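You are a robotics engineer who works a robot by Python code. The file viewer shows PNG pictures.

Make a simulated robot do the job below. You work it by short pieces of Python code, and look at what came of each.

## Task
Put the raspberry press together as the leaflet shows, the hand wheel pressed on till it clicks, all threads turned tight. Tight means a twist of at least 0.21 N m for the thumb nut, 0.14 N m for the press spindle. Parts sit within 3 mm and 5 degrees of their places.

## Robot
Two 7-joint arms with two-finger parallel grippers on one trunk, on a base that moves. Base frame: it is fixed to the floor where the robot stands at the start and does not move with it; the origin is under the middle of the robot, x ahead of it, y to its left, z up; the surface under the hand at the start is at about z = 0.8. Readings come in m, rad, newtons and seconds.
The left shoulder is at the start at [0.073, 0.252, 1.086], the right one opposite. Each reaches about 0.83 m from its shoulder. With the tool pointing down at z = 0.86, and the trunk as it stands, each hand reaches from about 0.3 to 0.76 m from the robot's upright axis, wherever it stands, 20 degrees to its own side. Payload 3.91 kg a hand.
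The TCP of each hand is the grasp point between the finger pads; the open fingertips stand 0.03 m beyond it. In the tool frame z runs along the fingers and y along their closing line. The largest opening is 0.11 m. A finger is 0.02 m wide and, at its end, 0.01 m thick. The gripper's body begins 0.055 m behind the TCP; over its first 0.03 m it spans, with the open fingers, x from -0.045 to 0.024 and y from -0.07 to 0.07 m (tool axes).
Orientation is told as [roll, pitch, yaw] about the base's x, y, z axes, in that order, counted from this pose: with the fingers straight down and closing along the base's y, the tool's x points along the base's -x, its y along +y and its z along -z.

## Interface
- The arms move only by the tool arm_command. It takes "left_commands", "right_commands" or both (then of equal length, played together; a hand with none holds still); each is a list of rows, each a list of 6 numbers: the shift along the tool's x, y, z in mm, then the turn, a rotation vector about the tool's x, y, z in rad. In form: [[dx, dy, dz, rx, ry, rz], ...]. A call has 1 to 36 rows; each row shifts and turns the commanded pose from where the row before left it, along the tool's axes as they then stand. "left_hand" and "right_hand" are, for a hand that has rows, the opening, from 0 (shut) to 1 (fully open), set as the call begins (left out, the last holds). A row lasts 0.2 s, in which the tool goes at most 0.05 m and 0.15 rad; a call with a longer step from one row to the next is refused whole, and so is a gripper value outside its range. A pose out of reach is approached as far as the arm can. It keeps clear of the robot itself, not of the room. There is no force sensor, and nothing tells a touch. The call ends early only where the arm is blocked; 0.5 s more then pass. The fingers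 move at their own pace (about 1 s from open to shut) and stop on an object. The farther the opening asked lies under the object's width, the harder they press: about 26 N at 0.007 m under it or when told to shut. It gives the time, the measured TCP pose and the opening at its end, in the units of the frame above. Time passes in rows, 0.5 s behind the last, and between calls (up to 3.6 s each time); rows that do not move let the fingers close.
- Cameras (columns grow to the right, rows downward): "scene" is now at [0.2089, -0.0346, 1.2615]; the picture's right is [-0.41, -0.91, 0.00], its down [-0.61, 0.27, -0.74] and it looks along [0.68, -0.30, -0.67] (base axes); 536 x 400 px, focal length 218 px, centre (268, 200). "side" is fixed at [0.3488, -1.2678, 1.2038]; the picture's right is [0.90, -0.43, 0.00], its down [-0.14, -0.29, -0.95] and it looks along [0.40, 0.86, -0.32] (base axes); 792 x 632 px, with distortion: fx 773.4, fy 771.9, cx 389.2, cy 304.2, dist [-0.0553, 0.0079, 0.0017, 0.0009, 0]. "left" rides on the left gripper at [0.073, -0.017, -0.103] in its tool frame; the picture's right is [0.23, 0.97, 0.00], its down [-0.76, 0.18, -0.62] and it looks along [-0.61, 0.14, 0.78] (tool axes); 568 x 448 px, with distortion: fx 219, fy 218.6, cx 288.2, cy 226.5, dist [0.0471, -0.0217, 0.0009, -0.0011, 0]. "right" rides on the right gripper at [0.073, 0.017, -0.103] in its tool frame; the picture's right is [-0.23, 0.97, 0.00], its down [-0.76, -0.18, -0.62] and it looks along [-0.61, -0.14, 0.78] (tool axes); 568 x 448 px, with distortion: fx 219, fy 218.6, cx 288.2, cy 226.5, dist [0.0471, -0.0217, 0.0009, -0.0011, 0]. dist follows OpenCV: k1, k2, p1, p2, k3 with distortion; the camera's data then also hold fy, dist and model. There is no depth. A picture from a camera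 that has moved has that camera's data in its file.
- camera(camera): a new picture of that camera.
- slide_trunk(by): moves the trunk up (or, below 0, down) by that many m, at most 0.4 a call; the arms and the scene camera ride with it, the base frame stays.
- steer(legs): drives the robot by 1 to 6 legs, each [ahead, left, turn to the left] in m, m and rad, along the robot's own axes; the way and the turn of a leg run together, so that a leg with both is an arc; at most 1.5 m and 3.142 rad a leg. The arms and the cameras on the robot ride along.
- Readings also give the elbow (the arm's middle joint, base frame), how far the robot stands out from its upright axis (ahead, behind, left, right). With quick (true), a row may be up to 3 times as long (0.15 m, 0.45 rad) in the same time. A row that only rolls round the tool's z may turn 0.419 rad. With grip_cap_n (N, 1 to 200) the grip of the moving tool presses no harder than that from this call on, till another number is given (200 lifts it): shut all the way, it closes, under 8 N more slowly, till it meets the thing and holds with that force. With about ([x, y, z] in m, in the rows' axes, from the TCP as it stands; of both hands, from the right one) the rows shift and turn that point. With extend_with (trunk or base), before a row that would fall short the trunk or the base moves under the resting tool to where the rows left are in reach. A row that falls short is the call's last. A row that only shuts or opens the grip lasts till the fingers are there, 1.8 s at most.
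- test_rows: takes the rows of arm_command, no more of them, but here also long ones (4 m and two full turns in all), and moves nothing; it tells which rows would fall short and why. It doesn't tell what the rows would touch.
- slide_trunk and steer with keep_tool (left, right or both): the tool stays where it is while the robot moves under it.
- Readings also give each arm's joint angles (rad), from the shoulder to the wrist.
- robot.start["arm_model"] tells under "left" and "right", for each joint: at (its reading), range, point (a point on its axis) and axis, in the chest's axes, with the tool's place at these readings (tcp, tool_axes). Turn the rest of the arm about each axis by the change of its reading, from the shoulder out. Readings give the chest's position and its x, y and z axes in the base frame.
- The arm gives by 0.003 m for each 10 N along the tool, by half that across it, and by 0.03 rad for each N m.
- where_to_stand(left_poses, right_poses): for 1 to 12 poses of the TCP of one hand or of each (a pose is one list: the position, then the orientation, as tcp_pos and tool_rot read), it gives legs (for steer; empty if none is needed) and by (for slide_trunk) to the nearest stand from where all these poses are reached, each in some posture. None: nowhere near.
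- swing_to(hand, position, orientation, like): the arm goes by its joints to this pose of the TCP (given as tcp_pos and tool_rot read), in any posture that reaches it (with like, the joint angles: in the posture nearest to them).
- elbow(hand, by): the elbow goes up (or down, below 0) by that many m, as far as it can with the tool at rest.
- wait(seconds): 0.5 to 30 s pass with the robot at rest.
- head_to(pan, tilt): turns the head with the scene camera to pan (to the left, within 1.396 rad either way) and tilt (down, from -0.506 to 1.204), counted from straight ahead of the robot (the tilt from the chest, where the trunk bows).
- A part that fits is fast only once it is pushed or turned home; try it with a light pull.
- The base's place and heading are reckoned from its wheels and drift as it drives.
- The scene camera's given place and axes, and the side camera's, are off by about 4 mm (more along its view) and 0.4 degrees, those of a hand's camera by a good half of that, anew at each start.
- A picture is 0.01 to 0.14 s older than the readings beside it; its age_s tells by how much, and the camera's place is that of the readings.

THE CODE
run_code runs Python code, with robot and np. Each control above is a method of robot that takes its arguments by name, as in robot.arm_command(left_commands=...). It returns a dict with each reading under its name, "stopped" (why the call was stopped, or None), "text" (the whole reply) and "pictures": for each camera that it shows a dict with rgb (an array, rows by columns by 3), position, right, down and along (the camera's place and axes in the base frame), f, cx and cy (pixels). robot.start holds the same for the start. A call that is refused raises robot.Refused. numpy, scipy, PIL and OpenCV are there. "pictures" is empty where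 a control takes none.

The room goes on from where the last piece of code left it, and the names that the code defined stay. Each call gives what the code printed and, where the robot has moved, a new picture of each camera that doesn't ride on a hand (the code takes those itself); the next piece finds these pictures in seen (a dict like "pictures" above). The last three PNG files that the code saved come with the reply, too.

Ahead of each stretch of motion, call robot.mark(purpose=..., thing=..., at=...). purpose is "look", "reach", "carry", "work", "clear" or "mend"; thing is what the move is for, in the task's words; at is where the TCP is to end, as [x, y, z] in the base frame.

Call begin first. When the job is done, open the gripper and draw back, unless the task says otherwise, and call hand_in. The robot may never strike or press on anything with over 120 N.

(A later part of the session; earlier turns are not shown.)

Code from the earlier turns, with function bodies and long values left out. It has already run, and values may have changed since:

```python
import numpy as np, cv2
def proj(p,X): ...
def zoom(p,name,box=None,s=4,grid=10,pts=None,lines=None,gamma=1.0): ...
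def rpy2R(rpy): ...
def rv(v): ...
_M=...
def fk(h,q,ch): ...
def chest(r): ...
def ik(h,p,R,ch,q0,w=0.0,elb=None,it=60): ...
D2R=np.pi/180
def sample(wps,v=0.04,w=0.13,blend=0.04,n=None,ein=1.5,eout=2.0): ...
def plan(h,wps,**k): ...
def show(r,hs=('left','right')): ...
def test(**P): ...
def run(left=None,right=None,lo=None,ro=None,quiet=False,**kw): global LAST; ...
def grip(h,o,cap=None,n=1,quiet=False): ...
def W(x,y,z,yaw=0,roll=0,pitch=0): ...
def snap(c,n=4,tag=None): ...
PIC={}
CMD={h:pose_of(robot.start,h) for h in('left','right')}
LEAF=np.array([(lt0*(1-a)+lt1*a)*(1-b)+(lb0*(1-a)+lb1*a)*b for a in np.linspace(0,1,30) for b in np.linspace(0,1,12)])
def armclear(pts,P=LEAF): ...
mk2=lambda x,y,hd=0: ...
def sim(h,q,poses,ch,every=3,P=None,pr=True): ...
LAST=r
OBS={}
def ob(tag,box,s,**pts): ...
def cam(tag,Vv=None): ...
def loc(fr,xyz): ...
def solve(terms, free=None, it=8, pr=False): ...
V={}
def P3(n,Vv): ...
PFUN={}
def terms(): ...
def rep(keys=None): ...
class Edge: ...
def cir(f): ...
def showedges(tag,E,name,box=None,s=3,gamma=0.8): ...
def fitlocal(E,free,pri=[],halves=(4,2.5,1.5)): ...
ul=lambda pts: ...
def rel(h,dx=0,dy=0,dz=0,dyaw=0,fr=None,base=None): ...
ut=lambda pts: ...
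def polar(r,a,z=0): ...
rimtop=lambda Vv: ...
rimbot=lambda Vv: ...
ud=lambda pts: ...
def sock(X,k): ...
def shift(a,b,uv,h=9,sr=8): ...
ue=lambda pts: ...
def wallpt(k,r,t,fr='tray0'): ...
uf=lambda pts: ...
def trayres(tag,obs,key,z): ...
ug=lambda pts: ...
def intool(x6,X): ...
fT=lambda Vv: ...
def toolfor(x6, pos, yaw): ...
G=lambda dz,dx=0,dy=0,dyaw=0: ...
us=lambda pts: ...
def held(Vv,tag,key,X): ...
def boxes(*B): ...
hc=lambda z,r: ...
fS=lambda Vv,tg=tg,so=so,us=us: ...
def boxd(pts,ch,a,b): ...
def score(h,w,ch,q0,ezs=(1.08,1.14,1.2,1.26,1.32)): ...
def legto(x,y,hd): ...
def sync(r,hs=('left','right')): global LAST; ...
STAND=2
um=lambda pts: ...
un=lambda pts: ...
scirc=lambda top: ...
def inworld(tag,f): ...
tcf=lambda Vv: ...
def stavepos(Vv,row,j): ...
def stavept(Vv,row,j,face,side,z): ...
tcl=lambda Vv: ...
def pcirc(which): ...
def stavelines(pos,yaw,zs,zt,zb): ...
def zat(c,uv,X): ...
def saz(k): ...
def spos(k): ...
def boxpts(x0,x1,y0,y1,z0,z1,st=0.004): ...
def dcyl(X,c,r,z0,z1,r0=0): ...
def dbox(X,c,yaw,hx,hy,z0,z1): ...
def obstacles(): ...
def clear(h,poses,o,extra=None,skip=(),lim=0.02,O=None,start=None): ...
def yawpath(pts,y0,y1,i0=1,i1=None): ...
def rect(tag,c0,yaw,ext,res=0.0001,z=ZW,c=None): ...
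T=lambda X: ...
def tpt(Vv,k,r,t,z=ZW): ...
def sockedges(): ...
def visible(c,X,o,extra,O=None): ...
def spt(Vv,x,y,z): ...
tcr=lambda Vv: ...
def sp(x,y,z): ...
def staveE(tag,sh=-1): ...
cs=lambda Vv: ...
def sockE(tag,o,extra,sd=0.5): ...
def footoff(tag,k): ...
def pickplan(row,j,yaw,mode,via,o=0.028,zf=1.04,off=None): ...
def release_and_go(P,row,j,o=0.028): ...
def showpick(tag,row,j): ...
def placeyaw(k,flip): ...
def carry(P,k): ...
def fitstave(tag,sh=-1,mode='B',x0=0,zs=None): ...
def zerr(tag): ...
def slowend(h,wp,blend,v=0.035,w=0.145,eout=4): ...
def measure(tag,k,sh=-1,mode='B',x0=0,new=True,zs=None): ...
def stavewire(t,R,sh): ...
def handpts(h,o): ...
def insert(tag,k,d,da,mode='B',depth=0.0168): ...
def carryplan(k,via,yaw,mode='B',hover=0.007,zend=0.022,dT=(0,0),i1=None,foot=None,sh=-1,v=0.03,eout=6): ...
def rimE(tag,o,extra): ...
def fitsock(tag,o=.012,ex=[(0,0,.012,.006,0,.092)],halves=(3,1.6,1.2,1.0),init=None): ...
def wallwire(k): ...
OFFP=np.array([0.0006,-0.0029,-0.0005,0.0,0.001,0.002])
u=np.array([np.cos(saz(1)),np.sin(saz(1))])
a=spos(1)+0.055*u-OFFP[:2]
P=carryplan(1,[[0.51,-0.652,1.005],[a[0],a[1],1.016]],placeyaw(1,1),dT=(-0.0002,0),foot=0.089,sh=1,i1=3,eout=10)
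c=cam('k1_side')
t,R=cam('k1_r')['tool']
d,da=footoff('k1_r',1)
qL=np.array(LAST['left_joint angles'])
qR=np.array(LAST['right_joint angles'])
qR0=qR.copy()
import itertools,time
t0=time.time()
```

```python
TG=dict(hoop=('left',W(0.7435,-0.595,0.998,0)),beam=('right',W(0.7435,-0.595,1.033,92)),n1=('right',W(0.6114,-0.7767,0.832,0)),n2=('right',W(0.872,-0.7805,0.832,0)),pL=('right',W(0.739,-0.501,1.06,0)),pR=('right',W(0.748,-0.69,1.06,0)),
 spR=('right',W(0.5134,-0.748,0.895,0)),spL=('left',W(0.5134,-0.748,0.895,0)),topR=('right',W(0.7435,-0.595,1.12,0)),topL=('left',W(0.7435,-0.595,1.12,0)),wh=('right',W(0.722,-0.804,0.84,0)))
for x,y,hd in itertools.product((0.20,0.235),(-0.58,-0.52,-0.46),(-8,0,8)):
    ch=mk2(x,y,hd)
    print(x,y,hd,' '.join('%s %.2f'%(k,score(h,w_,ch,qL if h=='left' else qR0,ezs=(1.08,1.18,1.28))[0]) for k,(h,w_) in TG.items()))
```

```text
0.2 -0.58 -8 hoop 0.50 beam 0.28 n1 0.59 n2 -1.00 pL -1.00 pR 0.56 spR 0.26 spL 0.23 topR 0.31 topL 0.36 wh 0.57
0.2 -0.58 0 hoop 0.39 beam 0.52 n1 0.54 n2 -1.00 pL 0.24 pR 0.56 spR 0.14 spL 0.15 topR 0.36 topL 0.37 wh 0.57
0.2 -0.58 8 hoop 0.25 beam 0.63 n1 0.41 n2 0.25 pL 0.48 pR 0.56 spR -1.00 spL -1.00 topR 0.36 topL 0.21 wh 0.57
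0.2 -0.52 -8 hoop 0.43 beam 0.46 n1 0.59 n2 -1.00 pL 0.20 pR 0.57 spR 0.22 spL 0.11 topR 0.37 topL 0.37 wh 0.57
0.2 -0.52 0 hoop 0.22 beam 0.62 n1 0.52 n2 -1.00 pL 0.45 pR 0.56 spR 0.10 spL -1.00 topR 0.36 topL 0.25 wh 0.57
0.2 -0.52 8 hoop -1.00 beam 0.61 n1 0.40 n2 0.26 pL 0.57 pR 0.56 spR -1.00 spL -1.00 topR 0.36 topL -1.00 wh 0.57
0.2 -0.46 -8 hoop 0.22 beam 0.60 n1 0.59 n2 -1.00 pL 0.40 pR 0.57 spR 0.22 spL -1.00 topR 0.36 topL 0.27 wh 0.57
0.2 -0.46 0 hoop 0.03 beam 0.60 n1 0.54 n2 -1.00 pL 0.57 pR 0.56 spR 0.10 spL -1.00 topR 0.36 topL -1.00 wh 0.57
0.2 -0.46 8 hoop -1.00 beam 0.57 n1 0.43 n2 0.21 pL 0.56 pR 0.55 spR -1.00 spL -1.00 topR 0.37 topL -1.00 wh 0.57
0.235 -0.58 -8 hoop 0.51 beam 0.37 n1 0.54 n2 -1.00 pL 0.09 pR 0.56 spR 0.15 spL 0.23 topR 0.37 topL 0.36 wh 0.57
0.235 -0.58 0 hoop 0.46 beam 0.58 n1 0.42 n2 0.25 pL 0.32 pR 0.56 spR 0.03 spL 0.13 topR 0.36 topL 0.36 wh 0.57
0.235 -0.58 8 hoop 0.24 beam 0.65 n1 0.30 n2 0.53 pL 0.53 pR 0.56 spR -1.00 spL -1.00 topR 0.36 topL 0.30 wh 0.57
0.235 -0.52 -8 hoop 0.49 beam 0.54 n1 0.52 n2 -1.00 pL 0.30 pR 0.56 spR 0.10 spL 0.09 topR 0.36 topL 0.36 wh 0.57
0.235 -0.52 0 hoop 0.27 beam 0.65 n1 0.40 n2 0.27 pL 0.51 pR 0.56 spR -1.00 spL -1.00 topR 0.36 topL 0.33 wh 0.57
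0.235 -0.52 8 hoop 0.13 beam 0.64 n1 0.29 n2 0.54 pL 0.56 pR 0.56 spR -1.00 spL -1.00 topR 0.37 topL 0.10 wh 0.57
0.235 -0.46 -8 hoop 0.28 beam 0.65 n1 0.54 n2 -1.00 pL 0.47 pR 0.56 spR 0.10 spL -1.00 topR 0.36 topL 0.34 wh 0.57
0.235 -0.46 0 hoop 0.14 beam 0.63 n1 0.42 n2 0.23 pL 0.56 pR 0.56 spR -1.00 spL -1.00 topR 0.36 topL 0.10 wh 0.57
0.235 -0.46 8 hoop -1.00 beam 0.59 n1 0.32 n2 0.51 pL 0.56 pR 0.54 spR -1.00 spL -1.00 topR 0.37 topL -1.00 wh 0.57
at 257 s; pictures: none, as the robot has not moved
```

```python
print(PIC['s1_left']['state']['robot x, y, heading'],PIC['s1_left']['state']['chest position']); print(LAST['text'][:1500])
res=[]
for x,y,hd in itertools.product((0.12,0.16,0.20,0.23),(-0.14,-0.11,-0.08,-0.04,0.0),(0,6,12,18)):
    l=rv([0,0,-hd*D2R])[:2,:2]@(np.array([0.35,0.14])-[x,y]); dk=np.hypot(max(0,l[0]-0.18),max(0,abs(l[1])-0.16))
    if dk<0.055: continue
    ch=mk2(x,y,hd); a=score('left',W(0.651,0.14,0.836,75),ch,qL,ezs=(1.12,1.2)); b=score('right',W(0.714,0.024,0.842,182.6),ch,qR,ezs=(1.12,1.17,1.22))
    if b[0]>0.1: print(x,y,hd,'knee',round(dk,3),a,b)
```

```text
[0.2159, -0.1656, 0.004] [0.2481, -0.1662, 1.1963]
clock: 256.9
left_tcp_pos: [0.701, -0.2976, 1.0983]
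left_tool_rot: [-0.001, -0.002, 0.351]
left_opening: 0.0451
left_joint angles: [2.154, 0.831, -1.555, 1.827, -1.388, 1.702, -1.58]
left_elbow: [0.5653, -0.0234, 1.2435]
right_tcp_pos: [0.7116, -0.6364, 0.9666]
right_tool_rot: [0.002, -0.001, 2.558]
right_opening: 0.0111
right_joint angles: [1.794, 0.347, -1.45, 1.372, 1.424, -1.616, -1.747]
right_elbow: [0.4783, -0.8376, 1.1485]
right joints allow a turn about the tool's z of: [4.887, -1.222]
trunk travel left (down, up): [-0.447, 0.067]
robot x, y, heading: [0.1848, -0.4339, -0.204]
stands out: [0.644, 0.28, 0.545, 0.408]
chest position: [0.2151, -0.4407, 1.1972]
chest axes: [[0.9148, -0.1865, -0.3583], [0.1998, 0.9798, 0.0], [0.3511, -0.0716, 0.9336]]
head pan, tilt: [-0.351, 0.85]
0.12 -0.11 18 knee 0.116 (0.08, 0.49, 0.185, 0.016, 1.12) (0.14, 0.27, 0.148, 0.027, 1.17)
0.12 -0.08 18 knee 0.107 (0.11, 0.48, 0.177, 0.022, 1.12) (0.17, 0.38, 0.165, 0.033, 1.17)
0.12 -0.04 12 knee 0.082 (0.2, 0.62, 0.191, 0.04, 1.12) (0.13, 0.36, 0.156, 0.026, 1.17)
0.12 -0.04 18 knee 0.094 (0.14, 0.44, 0.165, 0.028, 1.12) (0.17, 0.46, 0.186, 0.034, 1.17)
0.12 0.0 12 knee 0.074 (0.22, 0.53, 0.177, 0.045, 1.12) (0.15, 0.44, 0.176, 0.03, 1.17)
0.12 0.0 18 knee 0.082 (0.16, 0.35, 0.153, 0.032, 1.12) (0.17, 0.5, 0.206, 0.034, 1.17)
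0.16 -0.14 18 knee 0.099 (0.13, 0.27, 0.177, 0.027, 1.2) (0.17, 0.34, 0.144, 0.035, 1.17)
0.16 -0.11 12 knee 0.073 (0.21, 0.32, 0.196, 0.042, 1.2) (0.16, 0.26, 0.134, 0.033, 1.17)
0.16 -0.11 18 knee 0.08 (0.16, 0.28, 0.168, 0.032, 1.2) (0.18, 0.43, 0.16, 0.036, 1.17)
0.16 -0.08 18 knee 0.069 (0.19, 0.64, 0.194, 0.038, 1.12) (0.18, 0.48, 0.175, 0.036, 1.17)
0.16 -0.04 18 knee 0.056 (0.22, 0.55, 0.181, 0.045, 1.12) (0.18, 0.18, 0.168, 0.071, 1.22)
0.2 -0.14 12 knee 0.086 (0.24, 0.34, 0.217, 0.048, 1.2) (0.18, 0.22, 0.129, 0.036, 1.17)
0.2 -0.14 18 knee 0.078 (0.2, 0.34, 0.195, 0.041, 1.2) (0.19, 0.41, 0.152, 0.038, 1.17)
0.2 -0.11 6 knee 0.073 (0.3, 0.34, 0.223, 0.06, 1.2) (0.15, 0.15, 0.122, 0.034, 1.17)
0.2 -0.11 12 knee 0.057 (0.27, 0.35, 0.206, 0.054, 1.2) (0.18, 0.34, 0.143, 0.037, 1.17)
0.23 -0.14 12 knee 0.089 (0.28, 0.35, 0.217, 0.056, 1.2) (0.19, 0.27, 0.134, 0.038, 1.17)
0.23 -0.14 18 knee 0.072 (0.24, 0.35, 0.201, 0.049, 1.2) (0.2, 0.44, 0.155, 0.04, 1.17)
0.23 -0.11 6 knee 0.076 (0.33, 0.34, 0.217, 0.066, 1.2) (0.18, 0.21, 0.128, 0.037, 1.17)
0.23 -0.11 12 knee 0.06 (0.3, 0.36, 0.207, 0.061, 1.2) (0.19, 0.38, 0.147, 0.039, 1.17)
0.23 -0.08 0 knee 0.06 (0.36, 0.56, 0.217, 0.072, 1.12) (0.15, 0.15, 0.122, 0.035, 1.17)
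at 257 s; pictures: none, as the robot has not moved
```

```python
def basenow():
    bx,by=LAST['robot x, y, heading'][:2]; ca=np.array(LAST['chest axes']); h0=np.arctan2(-ca[1][0],ca[1][1]); d=V['d_%d'%STAND]
    return np.array([bx+d[0],by+d[1],h0+d[2]])
def rebase(w,b_from,b_to):
    w=np.array(w,float); o=w.copy(); dh=b_to[2]-b_from[2]
    o[:2]=b_to[:2]+rv([0,0,dh])[:2,:2]@(w[:2]-b_from[:2]); o[5]+=dh; return o
bN=basenow(); bA=np.array([0.19,-0.13,12*D2R]); chA=mk2(0.19,-0.13,12); chN=chest(LAST); print(bN)
Lpre=W(0.651,0.14,1.10,70); Rpre=W(0.70,-0.16,1.10,178)
Ln=rebase(Lpre,bA,bN); Rn=rebase(Rpre,bA,bN); print(Ln[:3],Ln[5]/D2R,Rn[:3],Rn[5]/D2R)
PR=plan('right',[rel('right',dz=0.10),Rn],v=0.035,blend=0.03); PL=plan('left',[Ln],n=len(PR))
q1R=sim('right',qR,PR,chN,every=99); q1L=sim('left',qL,PL,chN,every=99)
clear('right',PR,0.024,lim=0.015)
print('drive'); 
for f in np.linspace(0,1,6):
    b=bN+(bA-bN)*f; ch=mk2(b[0],b[1],b[2]/D2R); print(round(f,1),[round(armclear(fk(h,q,ch)[2]),3) for h,q in(('left',q1L),('right',q1R))],end=' ')
print('\nleft down'); sim('left',q1L,sample([Lpre,W(0.651,0.14,0.836,75)]),chA,every=2)
print('right down'); sim('right',q1R,sample([Rpre,W(0.714,0.024,1.03,182.6),W(0.714,0.024,0.842,182.6)]),chA,every=2)
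```

```text
[ 0.1858 -0.4384 -0.1965]
[ 0.716  -0.3724  1.1   ] 46.73890294615238 [ 0.6425 -0.6674  1.1   ] 154.73890294615236
  6 [ 0.642 -0.667  1.1  ] 155 q [ 2.03  0.55 -1.4   1.69  1.68 -1.78 -1.74] elb [ 0.445 -0.896  1.224] err 0.0 clear 0.442
  min clear 0.395 max err 0.0
  6 [ 0.716 -0.372  1.1  ] 47 q [ 2.16  0.61 -1.58  1.66 -1.38  1.67 -1.07] elb [ 0.594 -0.091  1.254] err 0.0 clear 0.17
  min clear 0.166 max err 0.0
  clearances mm(row): tips-s1 6(0), fing-s1 6(0), fing-s2 6(0), fing-s0 7(0), tips-s2 8(0), tips-s0 9(0), cam-postR 13(0), fing-stem 13(0)
drive
0.0 [np.float64(0.169), np.float64(0.443)] 0.2 [np.float64(0.173), np.float64(0.373)] 0.4 [np.float64(0.178), np.float64(0.317)] 0.6 [np.float64(0.186), np.float64(0.278)] 0.8 [np.float64(0.217), np.float64(0.245)] 1.0 [np.float64(0.244), np.float64(0.186)] 
left down
  1 [0.651 0.14  1.054] 71 q [ 2.1   0.63 -1.62  1.7  -1.44  1.6  -1.05] elb [0.428 0.353 1.233] err 0.0 clear 0.215
  3 [0.651 0.14  0.982] 72 q [ 1.98  0.63 -1.69  1.71 -1.55  1.48 -1.01] elb [0.43  0.354 1.199] err 0.0 clear 0.169
  5 [0.651 0.14  0.909] 74 q [ 1.87  0.61 -1.75  1.67 -1.65  1.36 -0.99] elb [0.434 0.349 1.164] err 0.0 clear 0.134
  7 [0.651 0.14  0.845] 75 q [ 1.77  0.57 -1.79  1.59 -1.73  1.26 -0.98] elb [0.437 0.34  1.133] err 0.0 clear 0.121
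  8 [0.651 0.14  0.836] 75 q [ 1.75  0.57 -1.8   1.58 -1.74  1.25 -0.98] elb [0.437 0.338 1.128] err 0.0 clear 0.121
  min clear 0.121 max err 0.0
right down
  1 [ 0.703 -0.117  1.084] 179 q [ 2.03  0.43 -1.45  1.6   1.66 -1.73 -1.73] elb [ 0.62  -0.41   1.223] err 0.0 clear 0.172
  3 [ 0.708 -0.049  1.058] 181 q [ 2.    0.23 -1.49  1.4   1.62 -1.68 -1.77] elb [ 0.623 -0.343  1.213] err 0.0 clear 0.148
  5 [0.713 0.015 1.024] 182 q [ 1.96  0.03 -1.52  1.15  1.57 -1.62 -1.85] elb [ 0.612 -0.277  1.198] err 0.0 clear 0.131
  7 [0.714 0.024 0.952] 183 q [ 1.85 -0.01 -1.59  1.09  1.5  -1.52 -1.87] elb [ 0.608 -0.265  1.16 ] err 0.0 clear 0.104
  9 [0.714 0.024 0.879] 183 q [ 1.74 -0.04 -1.65  1.02  1.44 -1.41 -1.91] elb [ 0.599 -0.258  1.122] err 0.0 clear 0.073
  11 [0.714 0.024 0.842] 183 q [ 1.68 -0.06 -1.67  0.95  1.41 -1.35 -1.94] elb [ 0.592 -0.25   1.103] err 0.0 clear 0.057
  min clear 0.057 max err 0.0
at 257 s; pictures: none, as the robot has not moved
```

```python
def raised(h,q,w,ch,by):
    z0=fk(h,q,ch)[2][3][2]; q=np.array(q)
    for f in np.linspace(0.2,1,5):
        q,e,pts=ik(h,w[:3],rpy2R(w[3:]),ch,q,elb=z0+by*f)
    q,e,pts=ik(h,w[:3],rpy2R(w[3:]),ch,q); return q,pts[3]
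for by in (0.09,0.12,0.15):
    q2,el=raised('right',q1R,Rpre,chA,by); print(by,q2.round(2),el.round(3))
    sim('right',q2,sample([Rpre,W(0.714,0.024,1.03,182.6),W(0.714,0.024,0.842,182.6)]),chA,every=4)
print(_M['right']['lo'],_M['right']['hi'])
for by in (0.04,):
    q2,el=raised('left',q1L,Lpre,chA,by); print(by,q2.round(2),el.round(3))
    sim('left',q2,sample([Lpre,W(0.651,0.14,0.836,75)]),chA,every=4)
q=sim('left',q1L,sample([Lpre,W(0.651,0.14,0.836,75)]),chA,every=99); pts=fk('left',q,chA)[2]; print(pts.round(3))
for a,b in ((1,3),(3,5)):
    S=pts[a]+np.linspace(0,1,40)[:,None]*(pts[b]-pts[a]); D_=np.linalg.norm(S[:,None]-LEAF[None],axis=2); i,j=np.unravel_index(D_.argmin(),D_.shape); print(S[i].round(3),LEAF[j].round(3),D_.min().round(3))
```

```text
0.09 [ 2.39  0.52 -1.88  1.69  1.95 -1.46 -1.81] [ 0.59  -0.448  1.313]
  3 [ 0.708 -0.049  1.058] 181 q [ 2.27  0.2  -1.87  1.4   1.93 -1.41 -1.82] elb [ 0.609 -0.338  1.287] err 0.0 clear 0.193
  7 [0.714 0.024 0.952] 183 q [ 2.05 -0.05 -1.94  1.09  1.85 -1.3  -1.9 ] elb [ 0.604 -0.255  1.217] err 0.0 clear 0.145
  11 [0.714 0.024 0.842] 183 q [ 1.85 -0.11 -2.03  0.95  1.77 -1.16 -1.94] elb [ 0.596 -0.236  1.149] err 0.0 clear 0.094
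  min clear 0.094 max err 0.0
0.12 [ 2.5   0.48 -2.04  1.69  2.05 -1.35 -1.86] [ 0.578 -0.439  1.343]
  3 [ 0.708 -0.049  1.058] 181 q [ 2.36  0.17 -2.01  1.4   2.05 -1.31 -1.87] elb [ 0.599 -0.33   1.313] err 0.0 clear 0.206
  7 [0.714 0.024 0.952] 183 q [ 2.12 -0.08 -2.07  1.09  1.99 -1.22 -1.93] elb [ 0.599 -0.247  1.236] err 0.0 clear 0.159
  11 [0.714 0.024 0.842] 183 q [ 1.91 -0.14 -2.15  0.95  1.91 -1.1  -1.96] elb [ 0.594 -0.228  1.164] err 0.0 clear 0.106
  min clear 0.106 max err 0.0
0.15 [ 2.62  0.42 -2.2   1.69  2.18 -1.24 -1.93] [ 0.564 -0.424  1.373]
  3 [ 0.708 -0.049  1.058] 181 q [ 2.45  0.12 -2.15  1.4   2.19 -1.22 -1.93] elb [ 0.586 -0.318  1.337] err 0.0 clear 0.219
  7 [0.714 0.024 0.952] 183 q [ 2.19 -0.12 -2.2   1.09  2.14 -1.14 -1.97] elb [ 0.591 -0.236  1.254] err 0.0 clear 0.171
  11 [0.714 0.024 0.842] 183 q [ 1.96 -0.18 -2.26  0.95  2.04 -1.04 -1.99] elb [ 0.59  -0.219  1.176] err 0.0 clear 0.115
  min clear 0.115 max err 0.0
[-1.1519 -0.4014 -2.5656  0.0349 -2.8623 -2.0071 -3.002 ] [2.9671 2.5656 2.5656 2.5133 2.8623 2.0071 3.002 ]
0.04 [ 2.33  0.6  -1.81  1.66 -1.26  1.53 -1.11] [0.418 0.343 1.293]
  3 [0.651 0.14  0.982] 72 q [ 2.15  0.6  -1.91  1.71 -1.42  1.33 -1.03] elb [0.432 0.346 1.241] err 0.0 clear 0.175
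  7 [0.651 0.14  0.845] 75 q [ 1.92  0.53 -2.02  1.59 -1.6   1.12 -0.97] elb [0.45  0.331 1.171] err 0.0 clear 0.123
  8 [0.651 0.14  0.836] 75 q [ 1.9   0.52 -2.02  1.58 -1.61  1.1  -0.97] elb [0.451 0.329 1.166] err 0.0 clear 0.122
  min clear 0.122 max err 0.0
  8 [0.651 0.14  0.836] 75 q [ 1.75  0.57 -1.8   1.58 -1.74  1.25 -0.98] elb [0.437 0.338 1.128] err 0.0 clear 0.121
  min clear 0.121 max err 0.0
[[0.2   0.058 1.189]
 [0.186 0.127 1.189]
 [0.255 0.196 1.174]
 [0.437 0.338 1.128]
 [0.52  0.289 1.092]
 [0.651 0.14  1.026]
 [0.651 0.14  0.971]]
[0.373 0.284 1.144] [0.499 0.116 1.064] 0.225
[0.58  0.206 1.06 ] [0.499 0.116 1.064] 0.121
at 257 s; pictures: none, as the robot has not moved
```

```python
test(left=PL,right=PR)
robot.mark(purpose='clear',thing='stave',at=[float(x) for x in Rn[:3]])
r=grip('right',0.024,quiet=True); assert r['right_opening']>0.02
r=run(left=PL,right=PR,lo=0.07)
robot.mark(purpose='reach',thing='hoop',at=[0.651,0.14,0.836])
r=robot.elbow(hand='right',by=0.13); LAST=r; show(r)
snap('side',tag='st_side'); zoom(PIC['st_side'],'b.png',(390,220,530,380),6,10,gamma=0.7)
snap('right',tag='st_right'); zoom(PIC['st_right'],'a.png',None,2,50,gamma=0.7)
snap('scene',tag='st_scene'); zoom(PIC['st_scene'],'c.png',(165,140,275,260),8,10,gamma=0.7)
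```

```text
left 7 every row is in reach
right 7 every row is in reach
left tcp [ 0.7173 -0.3702  1.0985] rpy [-0.06 -0.11 46.81] err mm [ 1.3  2.2 -1.5] mrad [-1. -2.  1.] open 0.0701 q [ 2.18  0.62 -1.6   1.66 -1.37  1.66 -1.07] elb [0.5927, -0.0888, 1.2547]
right tcp [ 0.6395 -0.6674  1.1008] rpy [ -0.23   0.   154.87] err mm [-3.  -0.   0.8] mrad [-4.  0.  2.] open 0.0242 q [ 2.03  0.55 -1.39  1.7   1.68 -1.79 -1.74] elb [0.4449, -0.8928, 1.2188]
t 259.5 stopped None base [0.1848, -0.4339, -0.204] chest [0.2156, -0.4394, 1.195] 0.37
left tcp [ 0.7174 -0.3703  1.0981] rpy [-0.06 -0.17 46.81] err mm [ 1.4  2.1 -1.9] mrad [-1. -3.  1.] open 0.0701 q [ 2.17  0.61 -1.61  1.66 -1.37  1.65 -1.07] elb [0.5897, -0.0896, 1.2551]
right tcp [ 0.6406 -0.6694  1.0995] rpy [ -0.23  -0.06 154.76] err mm [-1.9 -2.  -0.5] mrad [-4. -1.  0.] open 0.0242 q [ 2.52  0.48 -2.07  1.7   2.07 -1.33 -1.88] elb [0.4156, -0.8711, 1.3466]
t 261.2 stopped None base [0.1848, -0.4339, -0.204] chest [0.2144, -0.441, 1.1992] 0.361
at 261 s; pictures: scene, side, b.png, a.png, c.png
```

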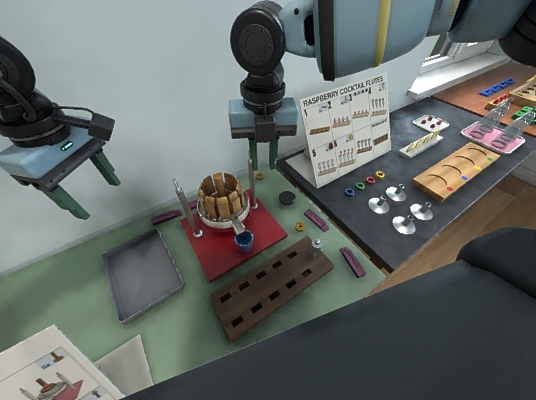

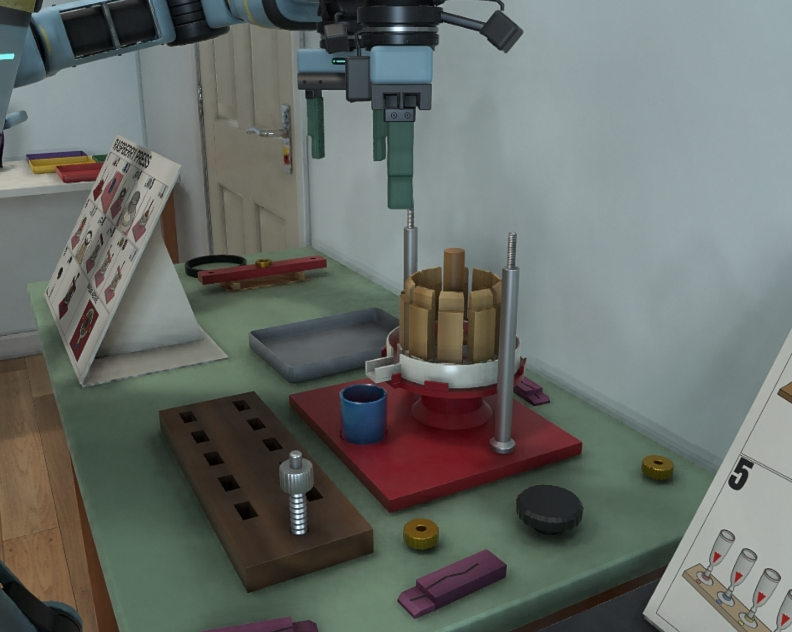

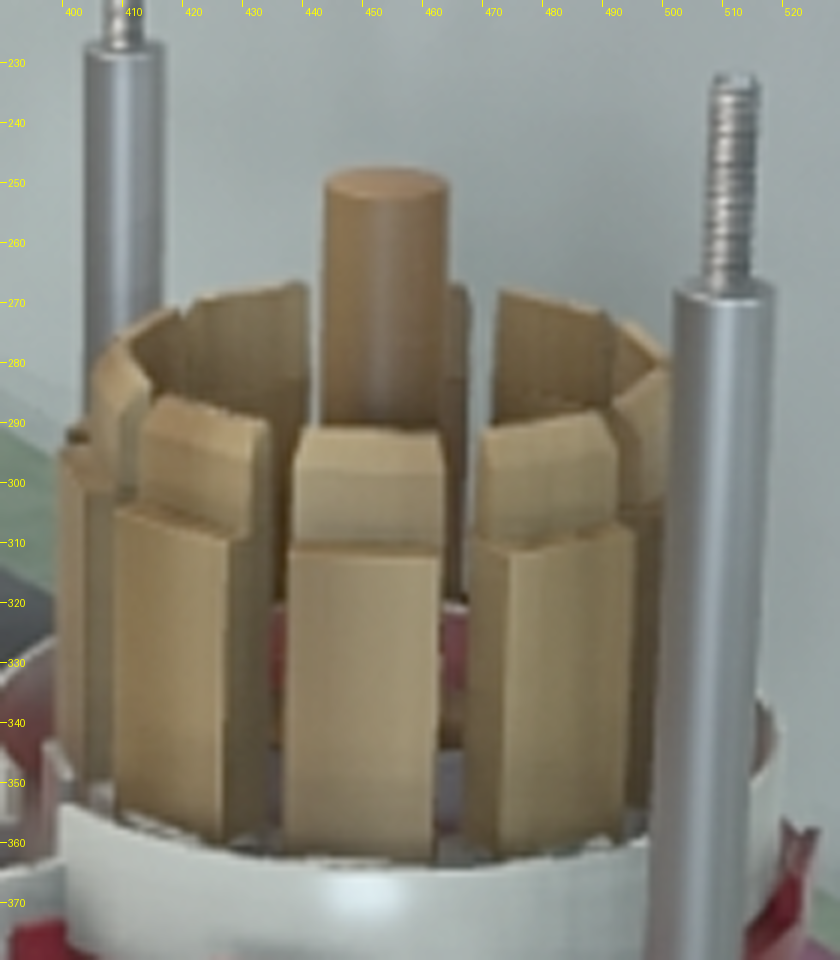

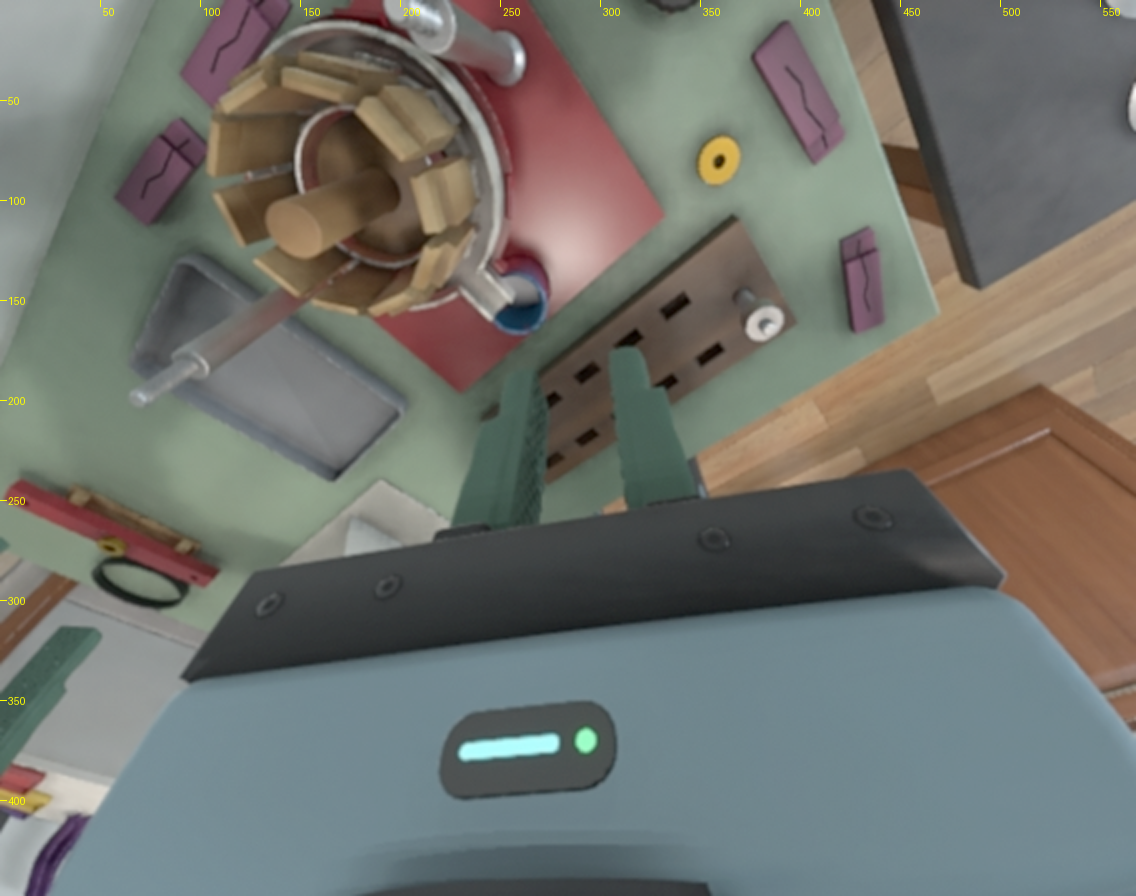

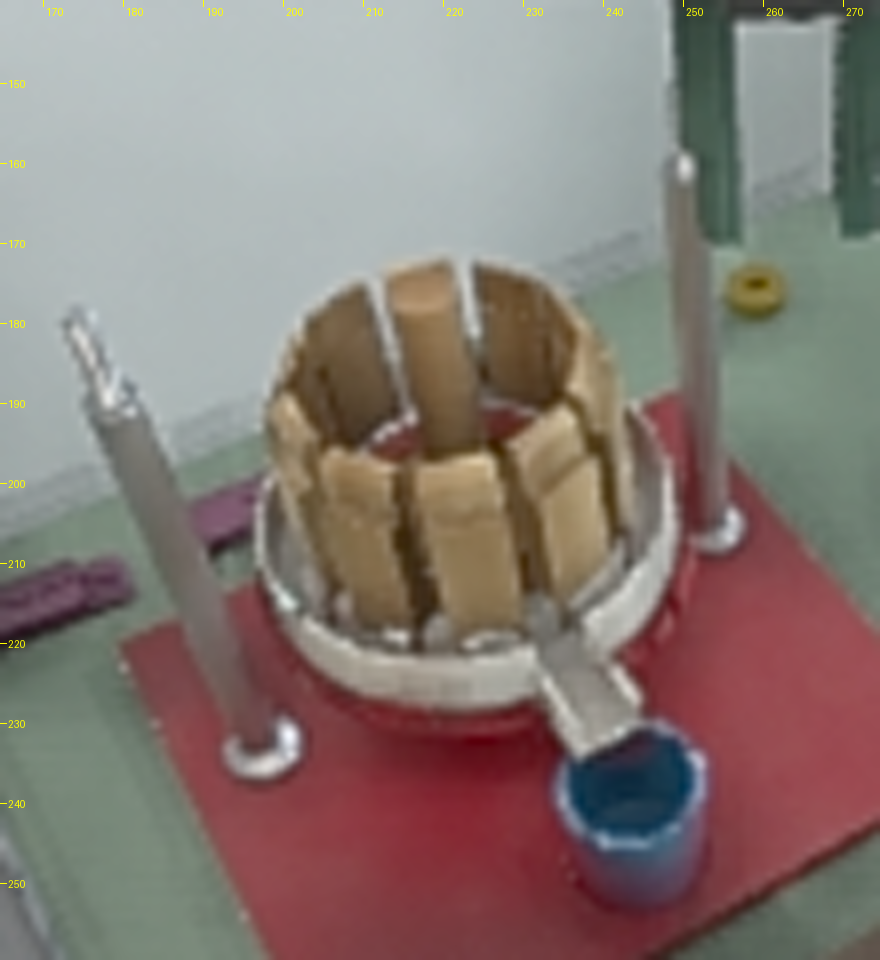

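```python
leg=legto(0.19,-0.13,12); print(leg)
r=robot.steer(legs=[leg]); print(r['stopped'])
STAND+=1; V['d_%d'%STAND]=V['d_%d'%(STAND-1)].copy()
LAST=r
for h in CMD: CMD[h]=rebase(CMD[h],bN,bA)
sync(r); show(r); print(basenow())
for c_ in('left','right','scene','side'): snap(c_,tag='s3_'+c_)
zoom(PIC['s3_left'],'a.png',None,2,50,gamma=0.7); zoom(PIC['s3_right'],'b.png',None,2,50,gamma=0.7)
```

```text
[0.00622001274910037, 0.31047909668042656, 0.4060807163046255]
None
left tcp [0.6449 0.1534 1.099 ] rpy [-0.23  0.06 71.28] err mm [-0.1 -0.1  0.2] mrad [0. 0. 1.] open 0.0701 q [ 2.17  0.62 -1.61  1.66 -1.37  1.65 -1.07] elb [0.4123, 0.3558, 1.26]
right tcp [ 0.6995 -0.1485  1.1013] rpy [ -0.11   0.11 179.28] err mm [ 0.3 -0.2  1.2] mrad [ 0.  1. -1.] open 0.0242 q [ 2.52  0.48 -2.07  1.7   2.07 -1.33 -1.88] elb [0.5816, -0.4261, 1.3505]
t 264.4 stopped None base [0.1869, -0.1244, 0.232] chest [0.2172, -0.1176, 1.1994] 0.361
[ 0.1879 -0.1289  0.2307]
at 264 s; pictures: scene, side, a.png, b.png
```

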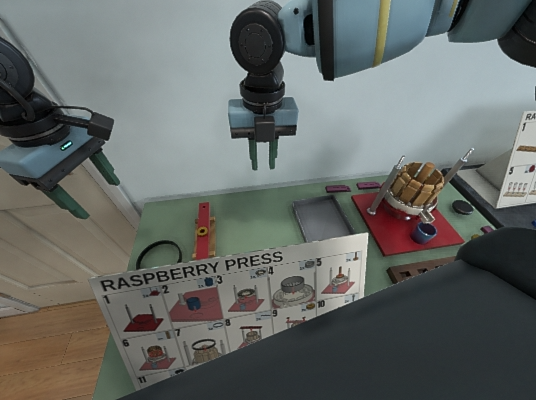

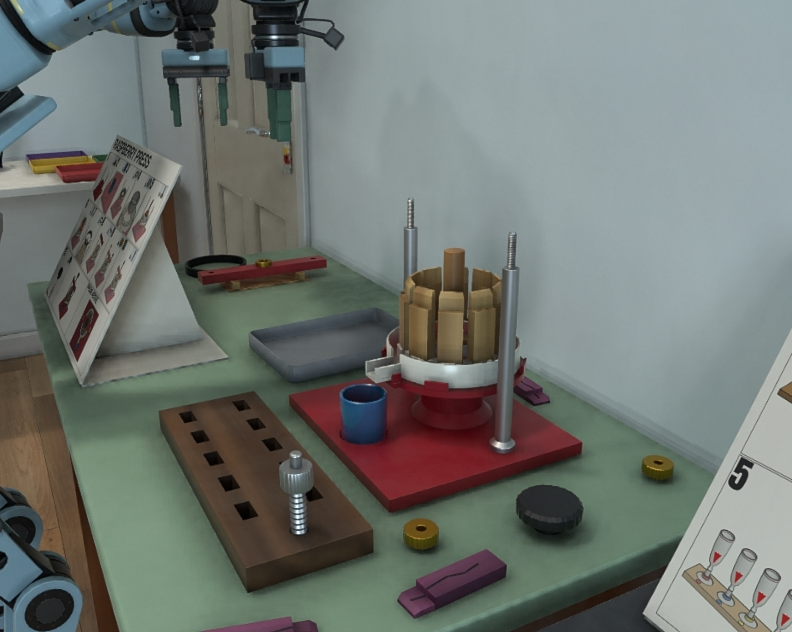

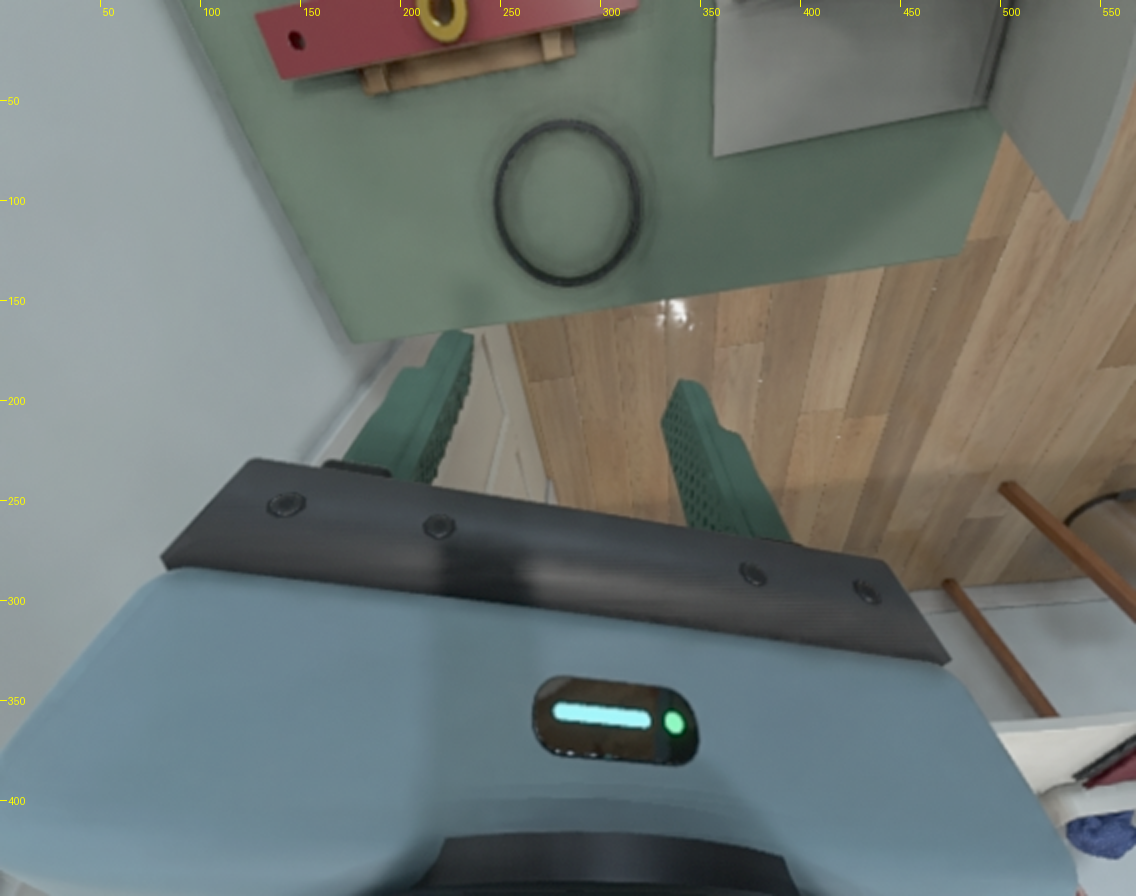

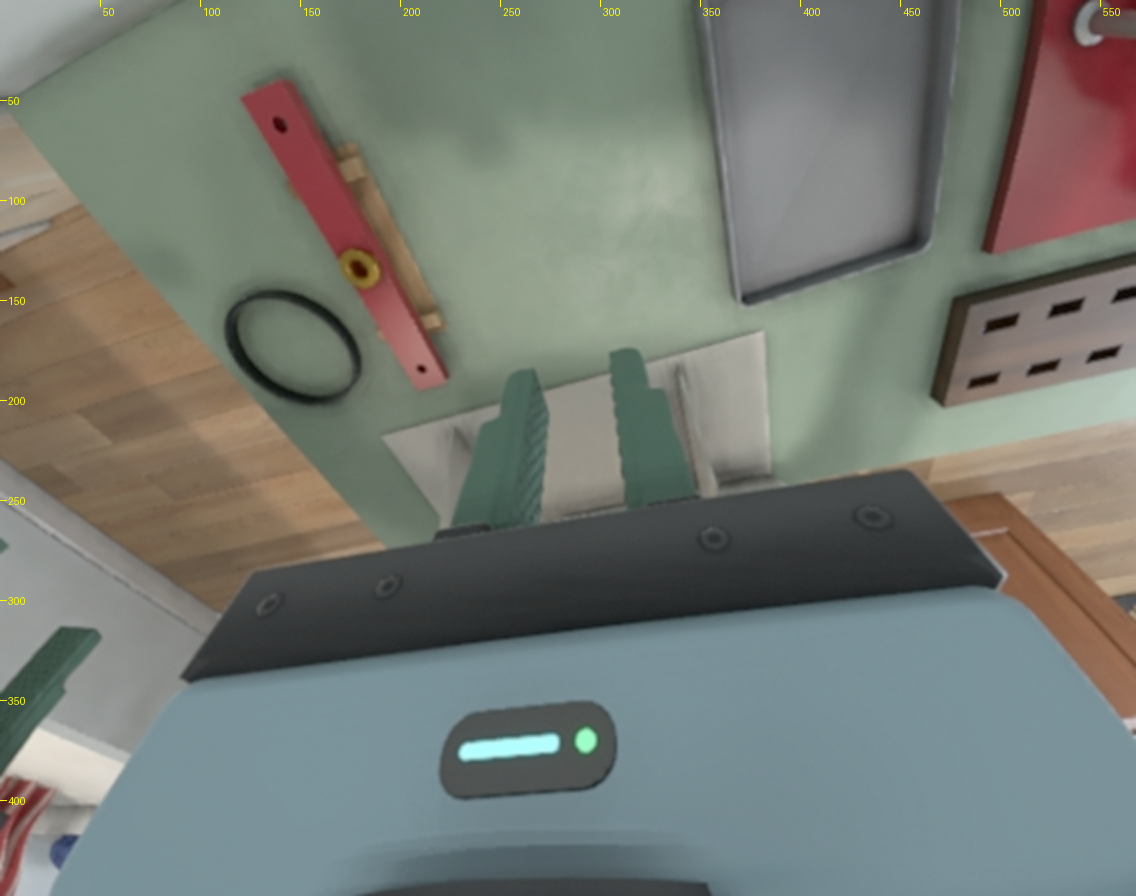

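```python
zoom(PIC['s3_left'],'a.png',(120,0,340,155),5,10,gamma=0.7)
zoom(PIC['s3_right'],'b.png',(100,30,240,210),6,10,gamma=0.7)
c=cam('s3_right'); zoom(PIC['s3_right'],'c.png',(450,0,568,215),5,10,gamma=0.7,pts=[proj(c,P3(n,V)) for n in('baseFL','baseFLb','rackBL','rackFL','rackBLb','rackFLb')])
```

```text
at 264 s; pictures: a.png, b.png, c.png
```

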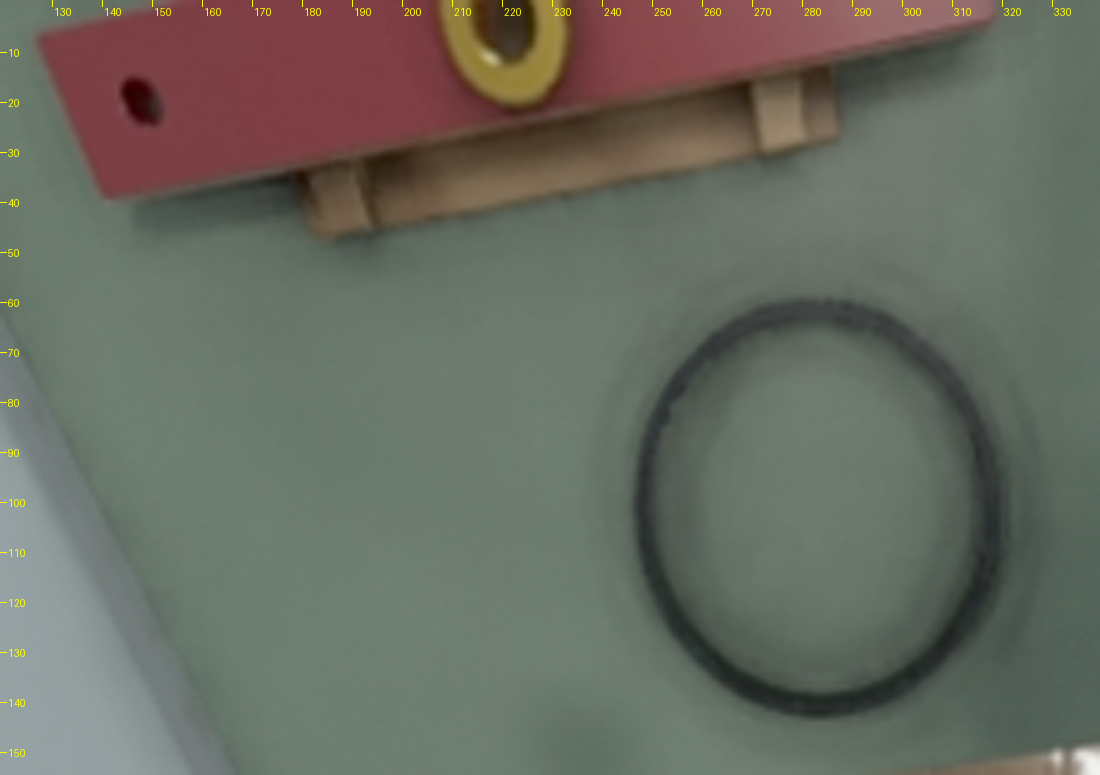

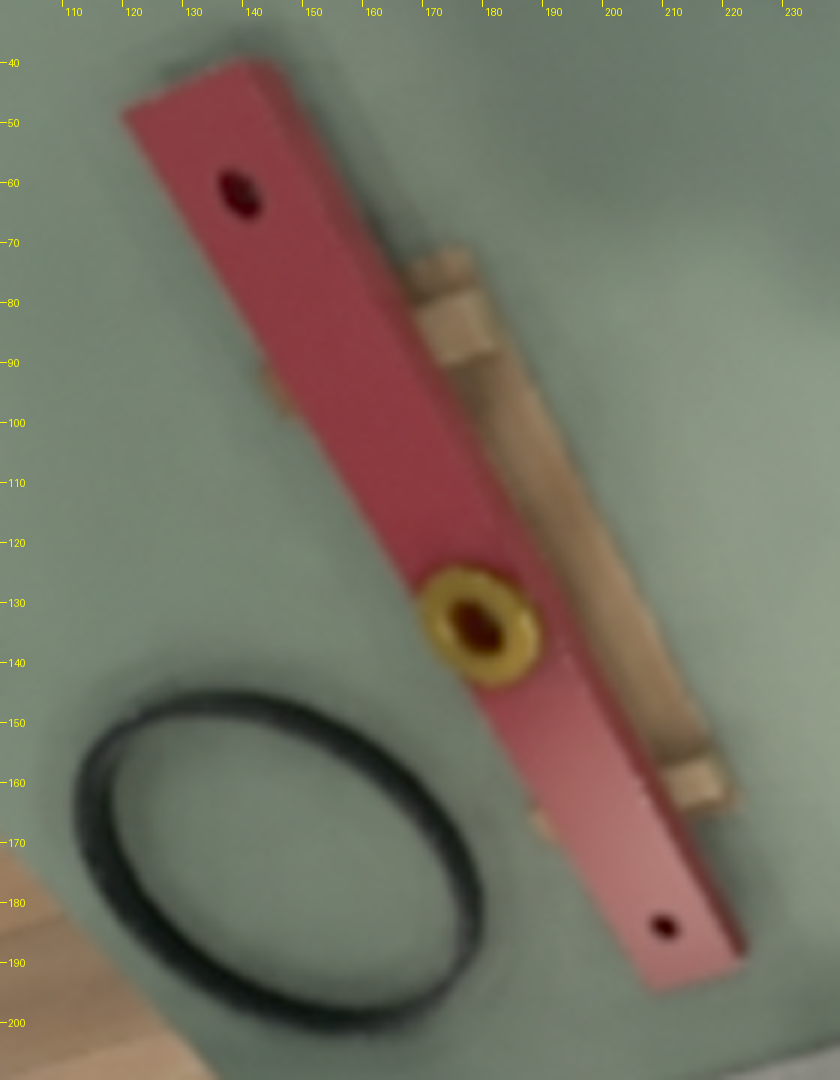

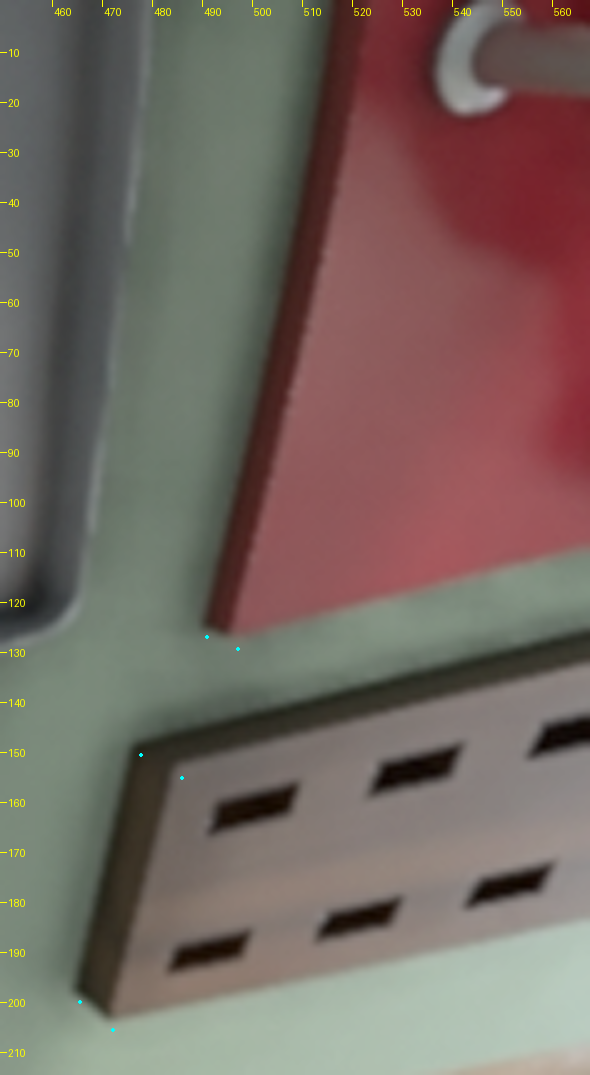

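```python
ob('s3_right',(450,0),5,baseFL=(228,636),baseFLb=(202,625),rackBLb=(133,743),rackBL=(172,764),rackFLb=(74,992),rackFL=(108,1019))
V['beam']=np.array([0.714,0.0245,0.045]); V['bdim']=np.array([0.112,0.016,0.826,0.016,0.0947,0.834])
for n,(a,b) in dict(bmBL=(1,1),bmBR=(1,-1),bmFL=(-1,1),bmFR=(-1,-1)).items(): PFUN[n]=lambda Vv,a=a,b=b:loc(Vv['beam'],[a*Vv['bdim'][0],b*Vv['bdim'][1],Vv['bdim'][2]])
PFUN['beamB']=lambda Vv:loc(Vv['beam'],[Vv['bdim'][4],0,Vv['bdim'][2]]); PFUN['beamF']=lambda Vv:loc(Vv['beam'],[-Vv['bdim'][4],0,Vv['bdim'][2]]); PFUN['bush']=lambda Vv:loc(Vv['beam'],[0,0,Vv['bdim'][5]])
ob('s3_right',(100,30),6,beamB=(240,194),beamF=(665,927),bush=(478,628),bmBL=(120,114),bmBR=(243,58),bmFL=(652,996),bmFR=(741,963))
ob('s3_left',(120,0),5,beamB=(141,101),bmBL=(104,200),bmBR=(35,38))
for k in('p_beamB','p_beamF','p_bush'): V.pop(k,None)
V['hoop']=np.array([0.651,0.14,0.057,0.053,0.8127])
solve(terms(),free=['d_3','n_s3_left','n_s3_right','beam','bdim'],pr=True); rep(['d_3','beam','bdim','n_s3_left','n_s3_right'])
hO=lambda z:cir(lambda Vv:(np.r_[Vv['hoop'][:2],Vv['hoop'][4] if z else Vv['zt'][0]],Vv['hoop'][2])); hI=lambda z:cir(lambda Vv:(np.r_[Vv['hoop'][:2],Vv['hoop'][4] if z else Vv['zt'][0]],Vv['hoop'][3]))
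def ringE(tag,c0,fO,fI,n=60,mask=None,sd=0.4,camf=None,inner=True,cam_=None):
    c=cam_ or cam(tag); ts=np.linspace(0,2*np.pi,n,endpoint=False); u=np.c_[np.cos(ts),np.sin(ts)]; X=fO(1)(V,ts); f=(u*(X-c['position'])[:,:2]).sum(1)
    E=[Edge(tag,fO(1),ts[f>0.003],sd=sd,mask=mask,camf=camf,col=(-1,-1,-1),minc=15),Edge(tag,fO(0),ts[f<-0.003],sd=sd*1.5,mask=mask,camf=camf,col=(-1,-1,-1),minc=15)]
    if inner: E+=[Edge(tag,fI(1),ts[f<-0.003],sd=sd,mask=mask,camf=camf,col=(1,1,1),minc=15),Edge(tag,fI(0),ts[f>0.003],sd=sd*1.5,mask=mask,camf=camf,col=(1,1,1),minc=15)]
    return [e for e in E if len(e.ts)]
EH=ringE('s3_left',0,hO,hI)+ringE('s3_right',0,hO,hI)
for e in EH: e.col=tuple(-np.array(e.col))
fitlocal(EH,['hoop'],halves=(4,2.5,1.5)); rep(['hoop'])
showedges('s3_left',EH,'a.png',(235,50,330,150),9); showedges('s3_right',EH,'b.png',(100,135,190,210),9)
for k in OBS:
    if k[1][:2] in('be','bm','bu'): print(k,(proj(cam(k[0]),P3(k[1],V))-OBS[k]).round(1),end=' ')
```

```text
cost 23.6 n 79 unknown 24
d_3 [-0.0001 -0.0033 -0.0052] +- [0.6 0.9 1.3]
beam [0.7124 0.0227 0.0432] +- [0.2 0.2 2. ]
bdim [0.1146 0.0158 0.8282 0.016  0.0951 0.8356] +- [    0.3     0.2     0.4 31622.8     0.2     0.6]
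n_s3_left [ 0.0001  0.0003  0.0001  0.0001 -0.0001  0.0001] +- [0.6 0.6 0.7 1.  1.  1. ]
n_s3_right [-0.0001 -0.0003  0.0008 -0.0008  0.0004  0.    ] +- [0.6 0.6 0.4 0.9 0.9 1. ]
n [4, 0, 0, 9, 0, 7, 0, 10] rms [3.13, None, None, 1.84, None, 0.83, None, 0.77]
hoop [0.6222 0.151  0.0812 0.0324 0.8684] +- [ 3.8  2.1  4.   3.6 13.2]
('s0_side', 'beamF') [-0.2 -0.1] ('s0_side', 'beamB') [0.3 0.1] ('s0_side', 'bush') [0. 0.] ('s1_scene', 'beamF') [0.1 0.5] ('s1_scene', 'beamB') [0.3 0.1] ('s1_scene', 'bush') [-0.  -0.2] ('s1_left', 'beamF') [-0.2 -0.1] ('s1_left', 'beamB') [ 0.1 -0.3] ('s1_left', 'bush') [-0.2  0.2] ('a_left', 'beamF') [-0.1 -0.4] ('l_up', 'beamF') [ 0.3 -0. ] ('l_up', 'bush') [ 0.2 -0. ] ('b_left', 'beamB') [-0.2  0.1] ('s2_left', 'beamF') [0.3 0.3] ('s2_left', 'beamB') [ 0.5 -0. ] ('s2_left', 'bush') [ 0.1 -0.2] ('s3_right', 'beamB') [ 0.2 -0. ] ('s3_right', 'beamF') [ 0.1 -0.3] ('s3_right', 'bush') [-0.1 -0. ] ('s3_right', 'bmBL') [-0.  -0.1] ('s3_right', 'bmBR') [-0.3  0.4] ('s3_right', 'bmFL') [-0.  -1.1] ('s3_right', 'bmFR') [-0.1  0.5] ('s3_left', 'beamB') [0.3 0.6] ('s3_left', 'bmBL') [-0.1  0.1] ('s3_left', 'bmBR') [-0.2 -0.4]
at 264 s; pictures: a.png, b.png
```

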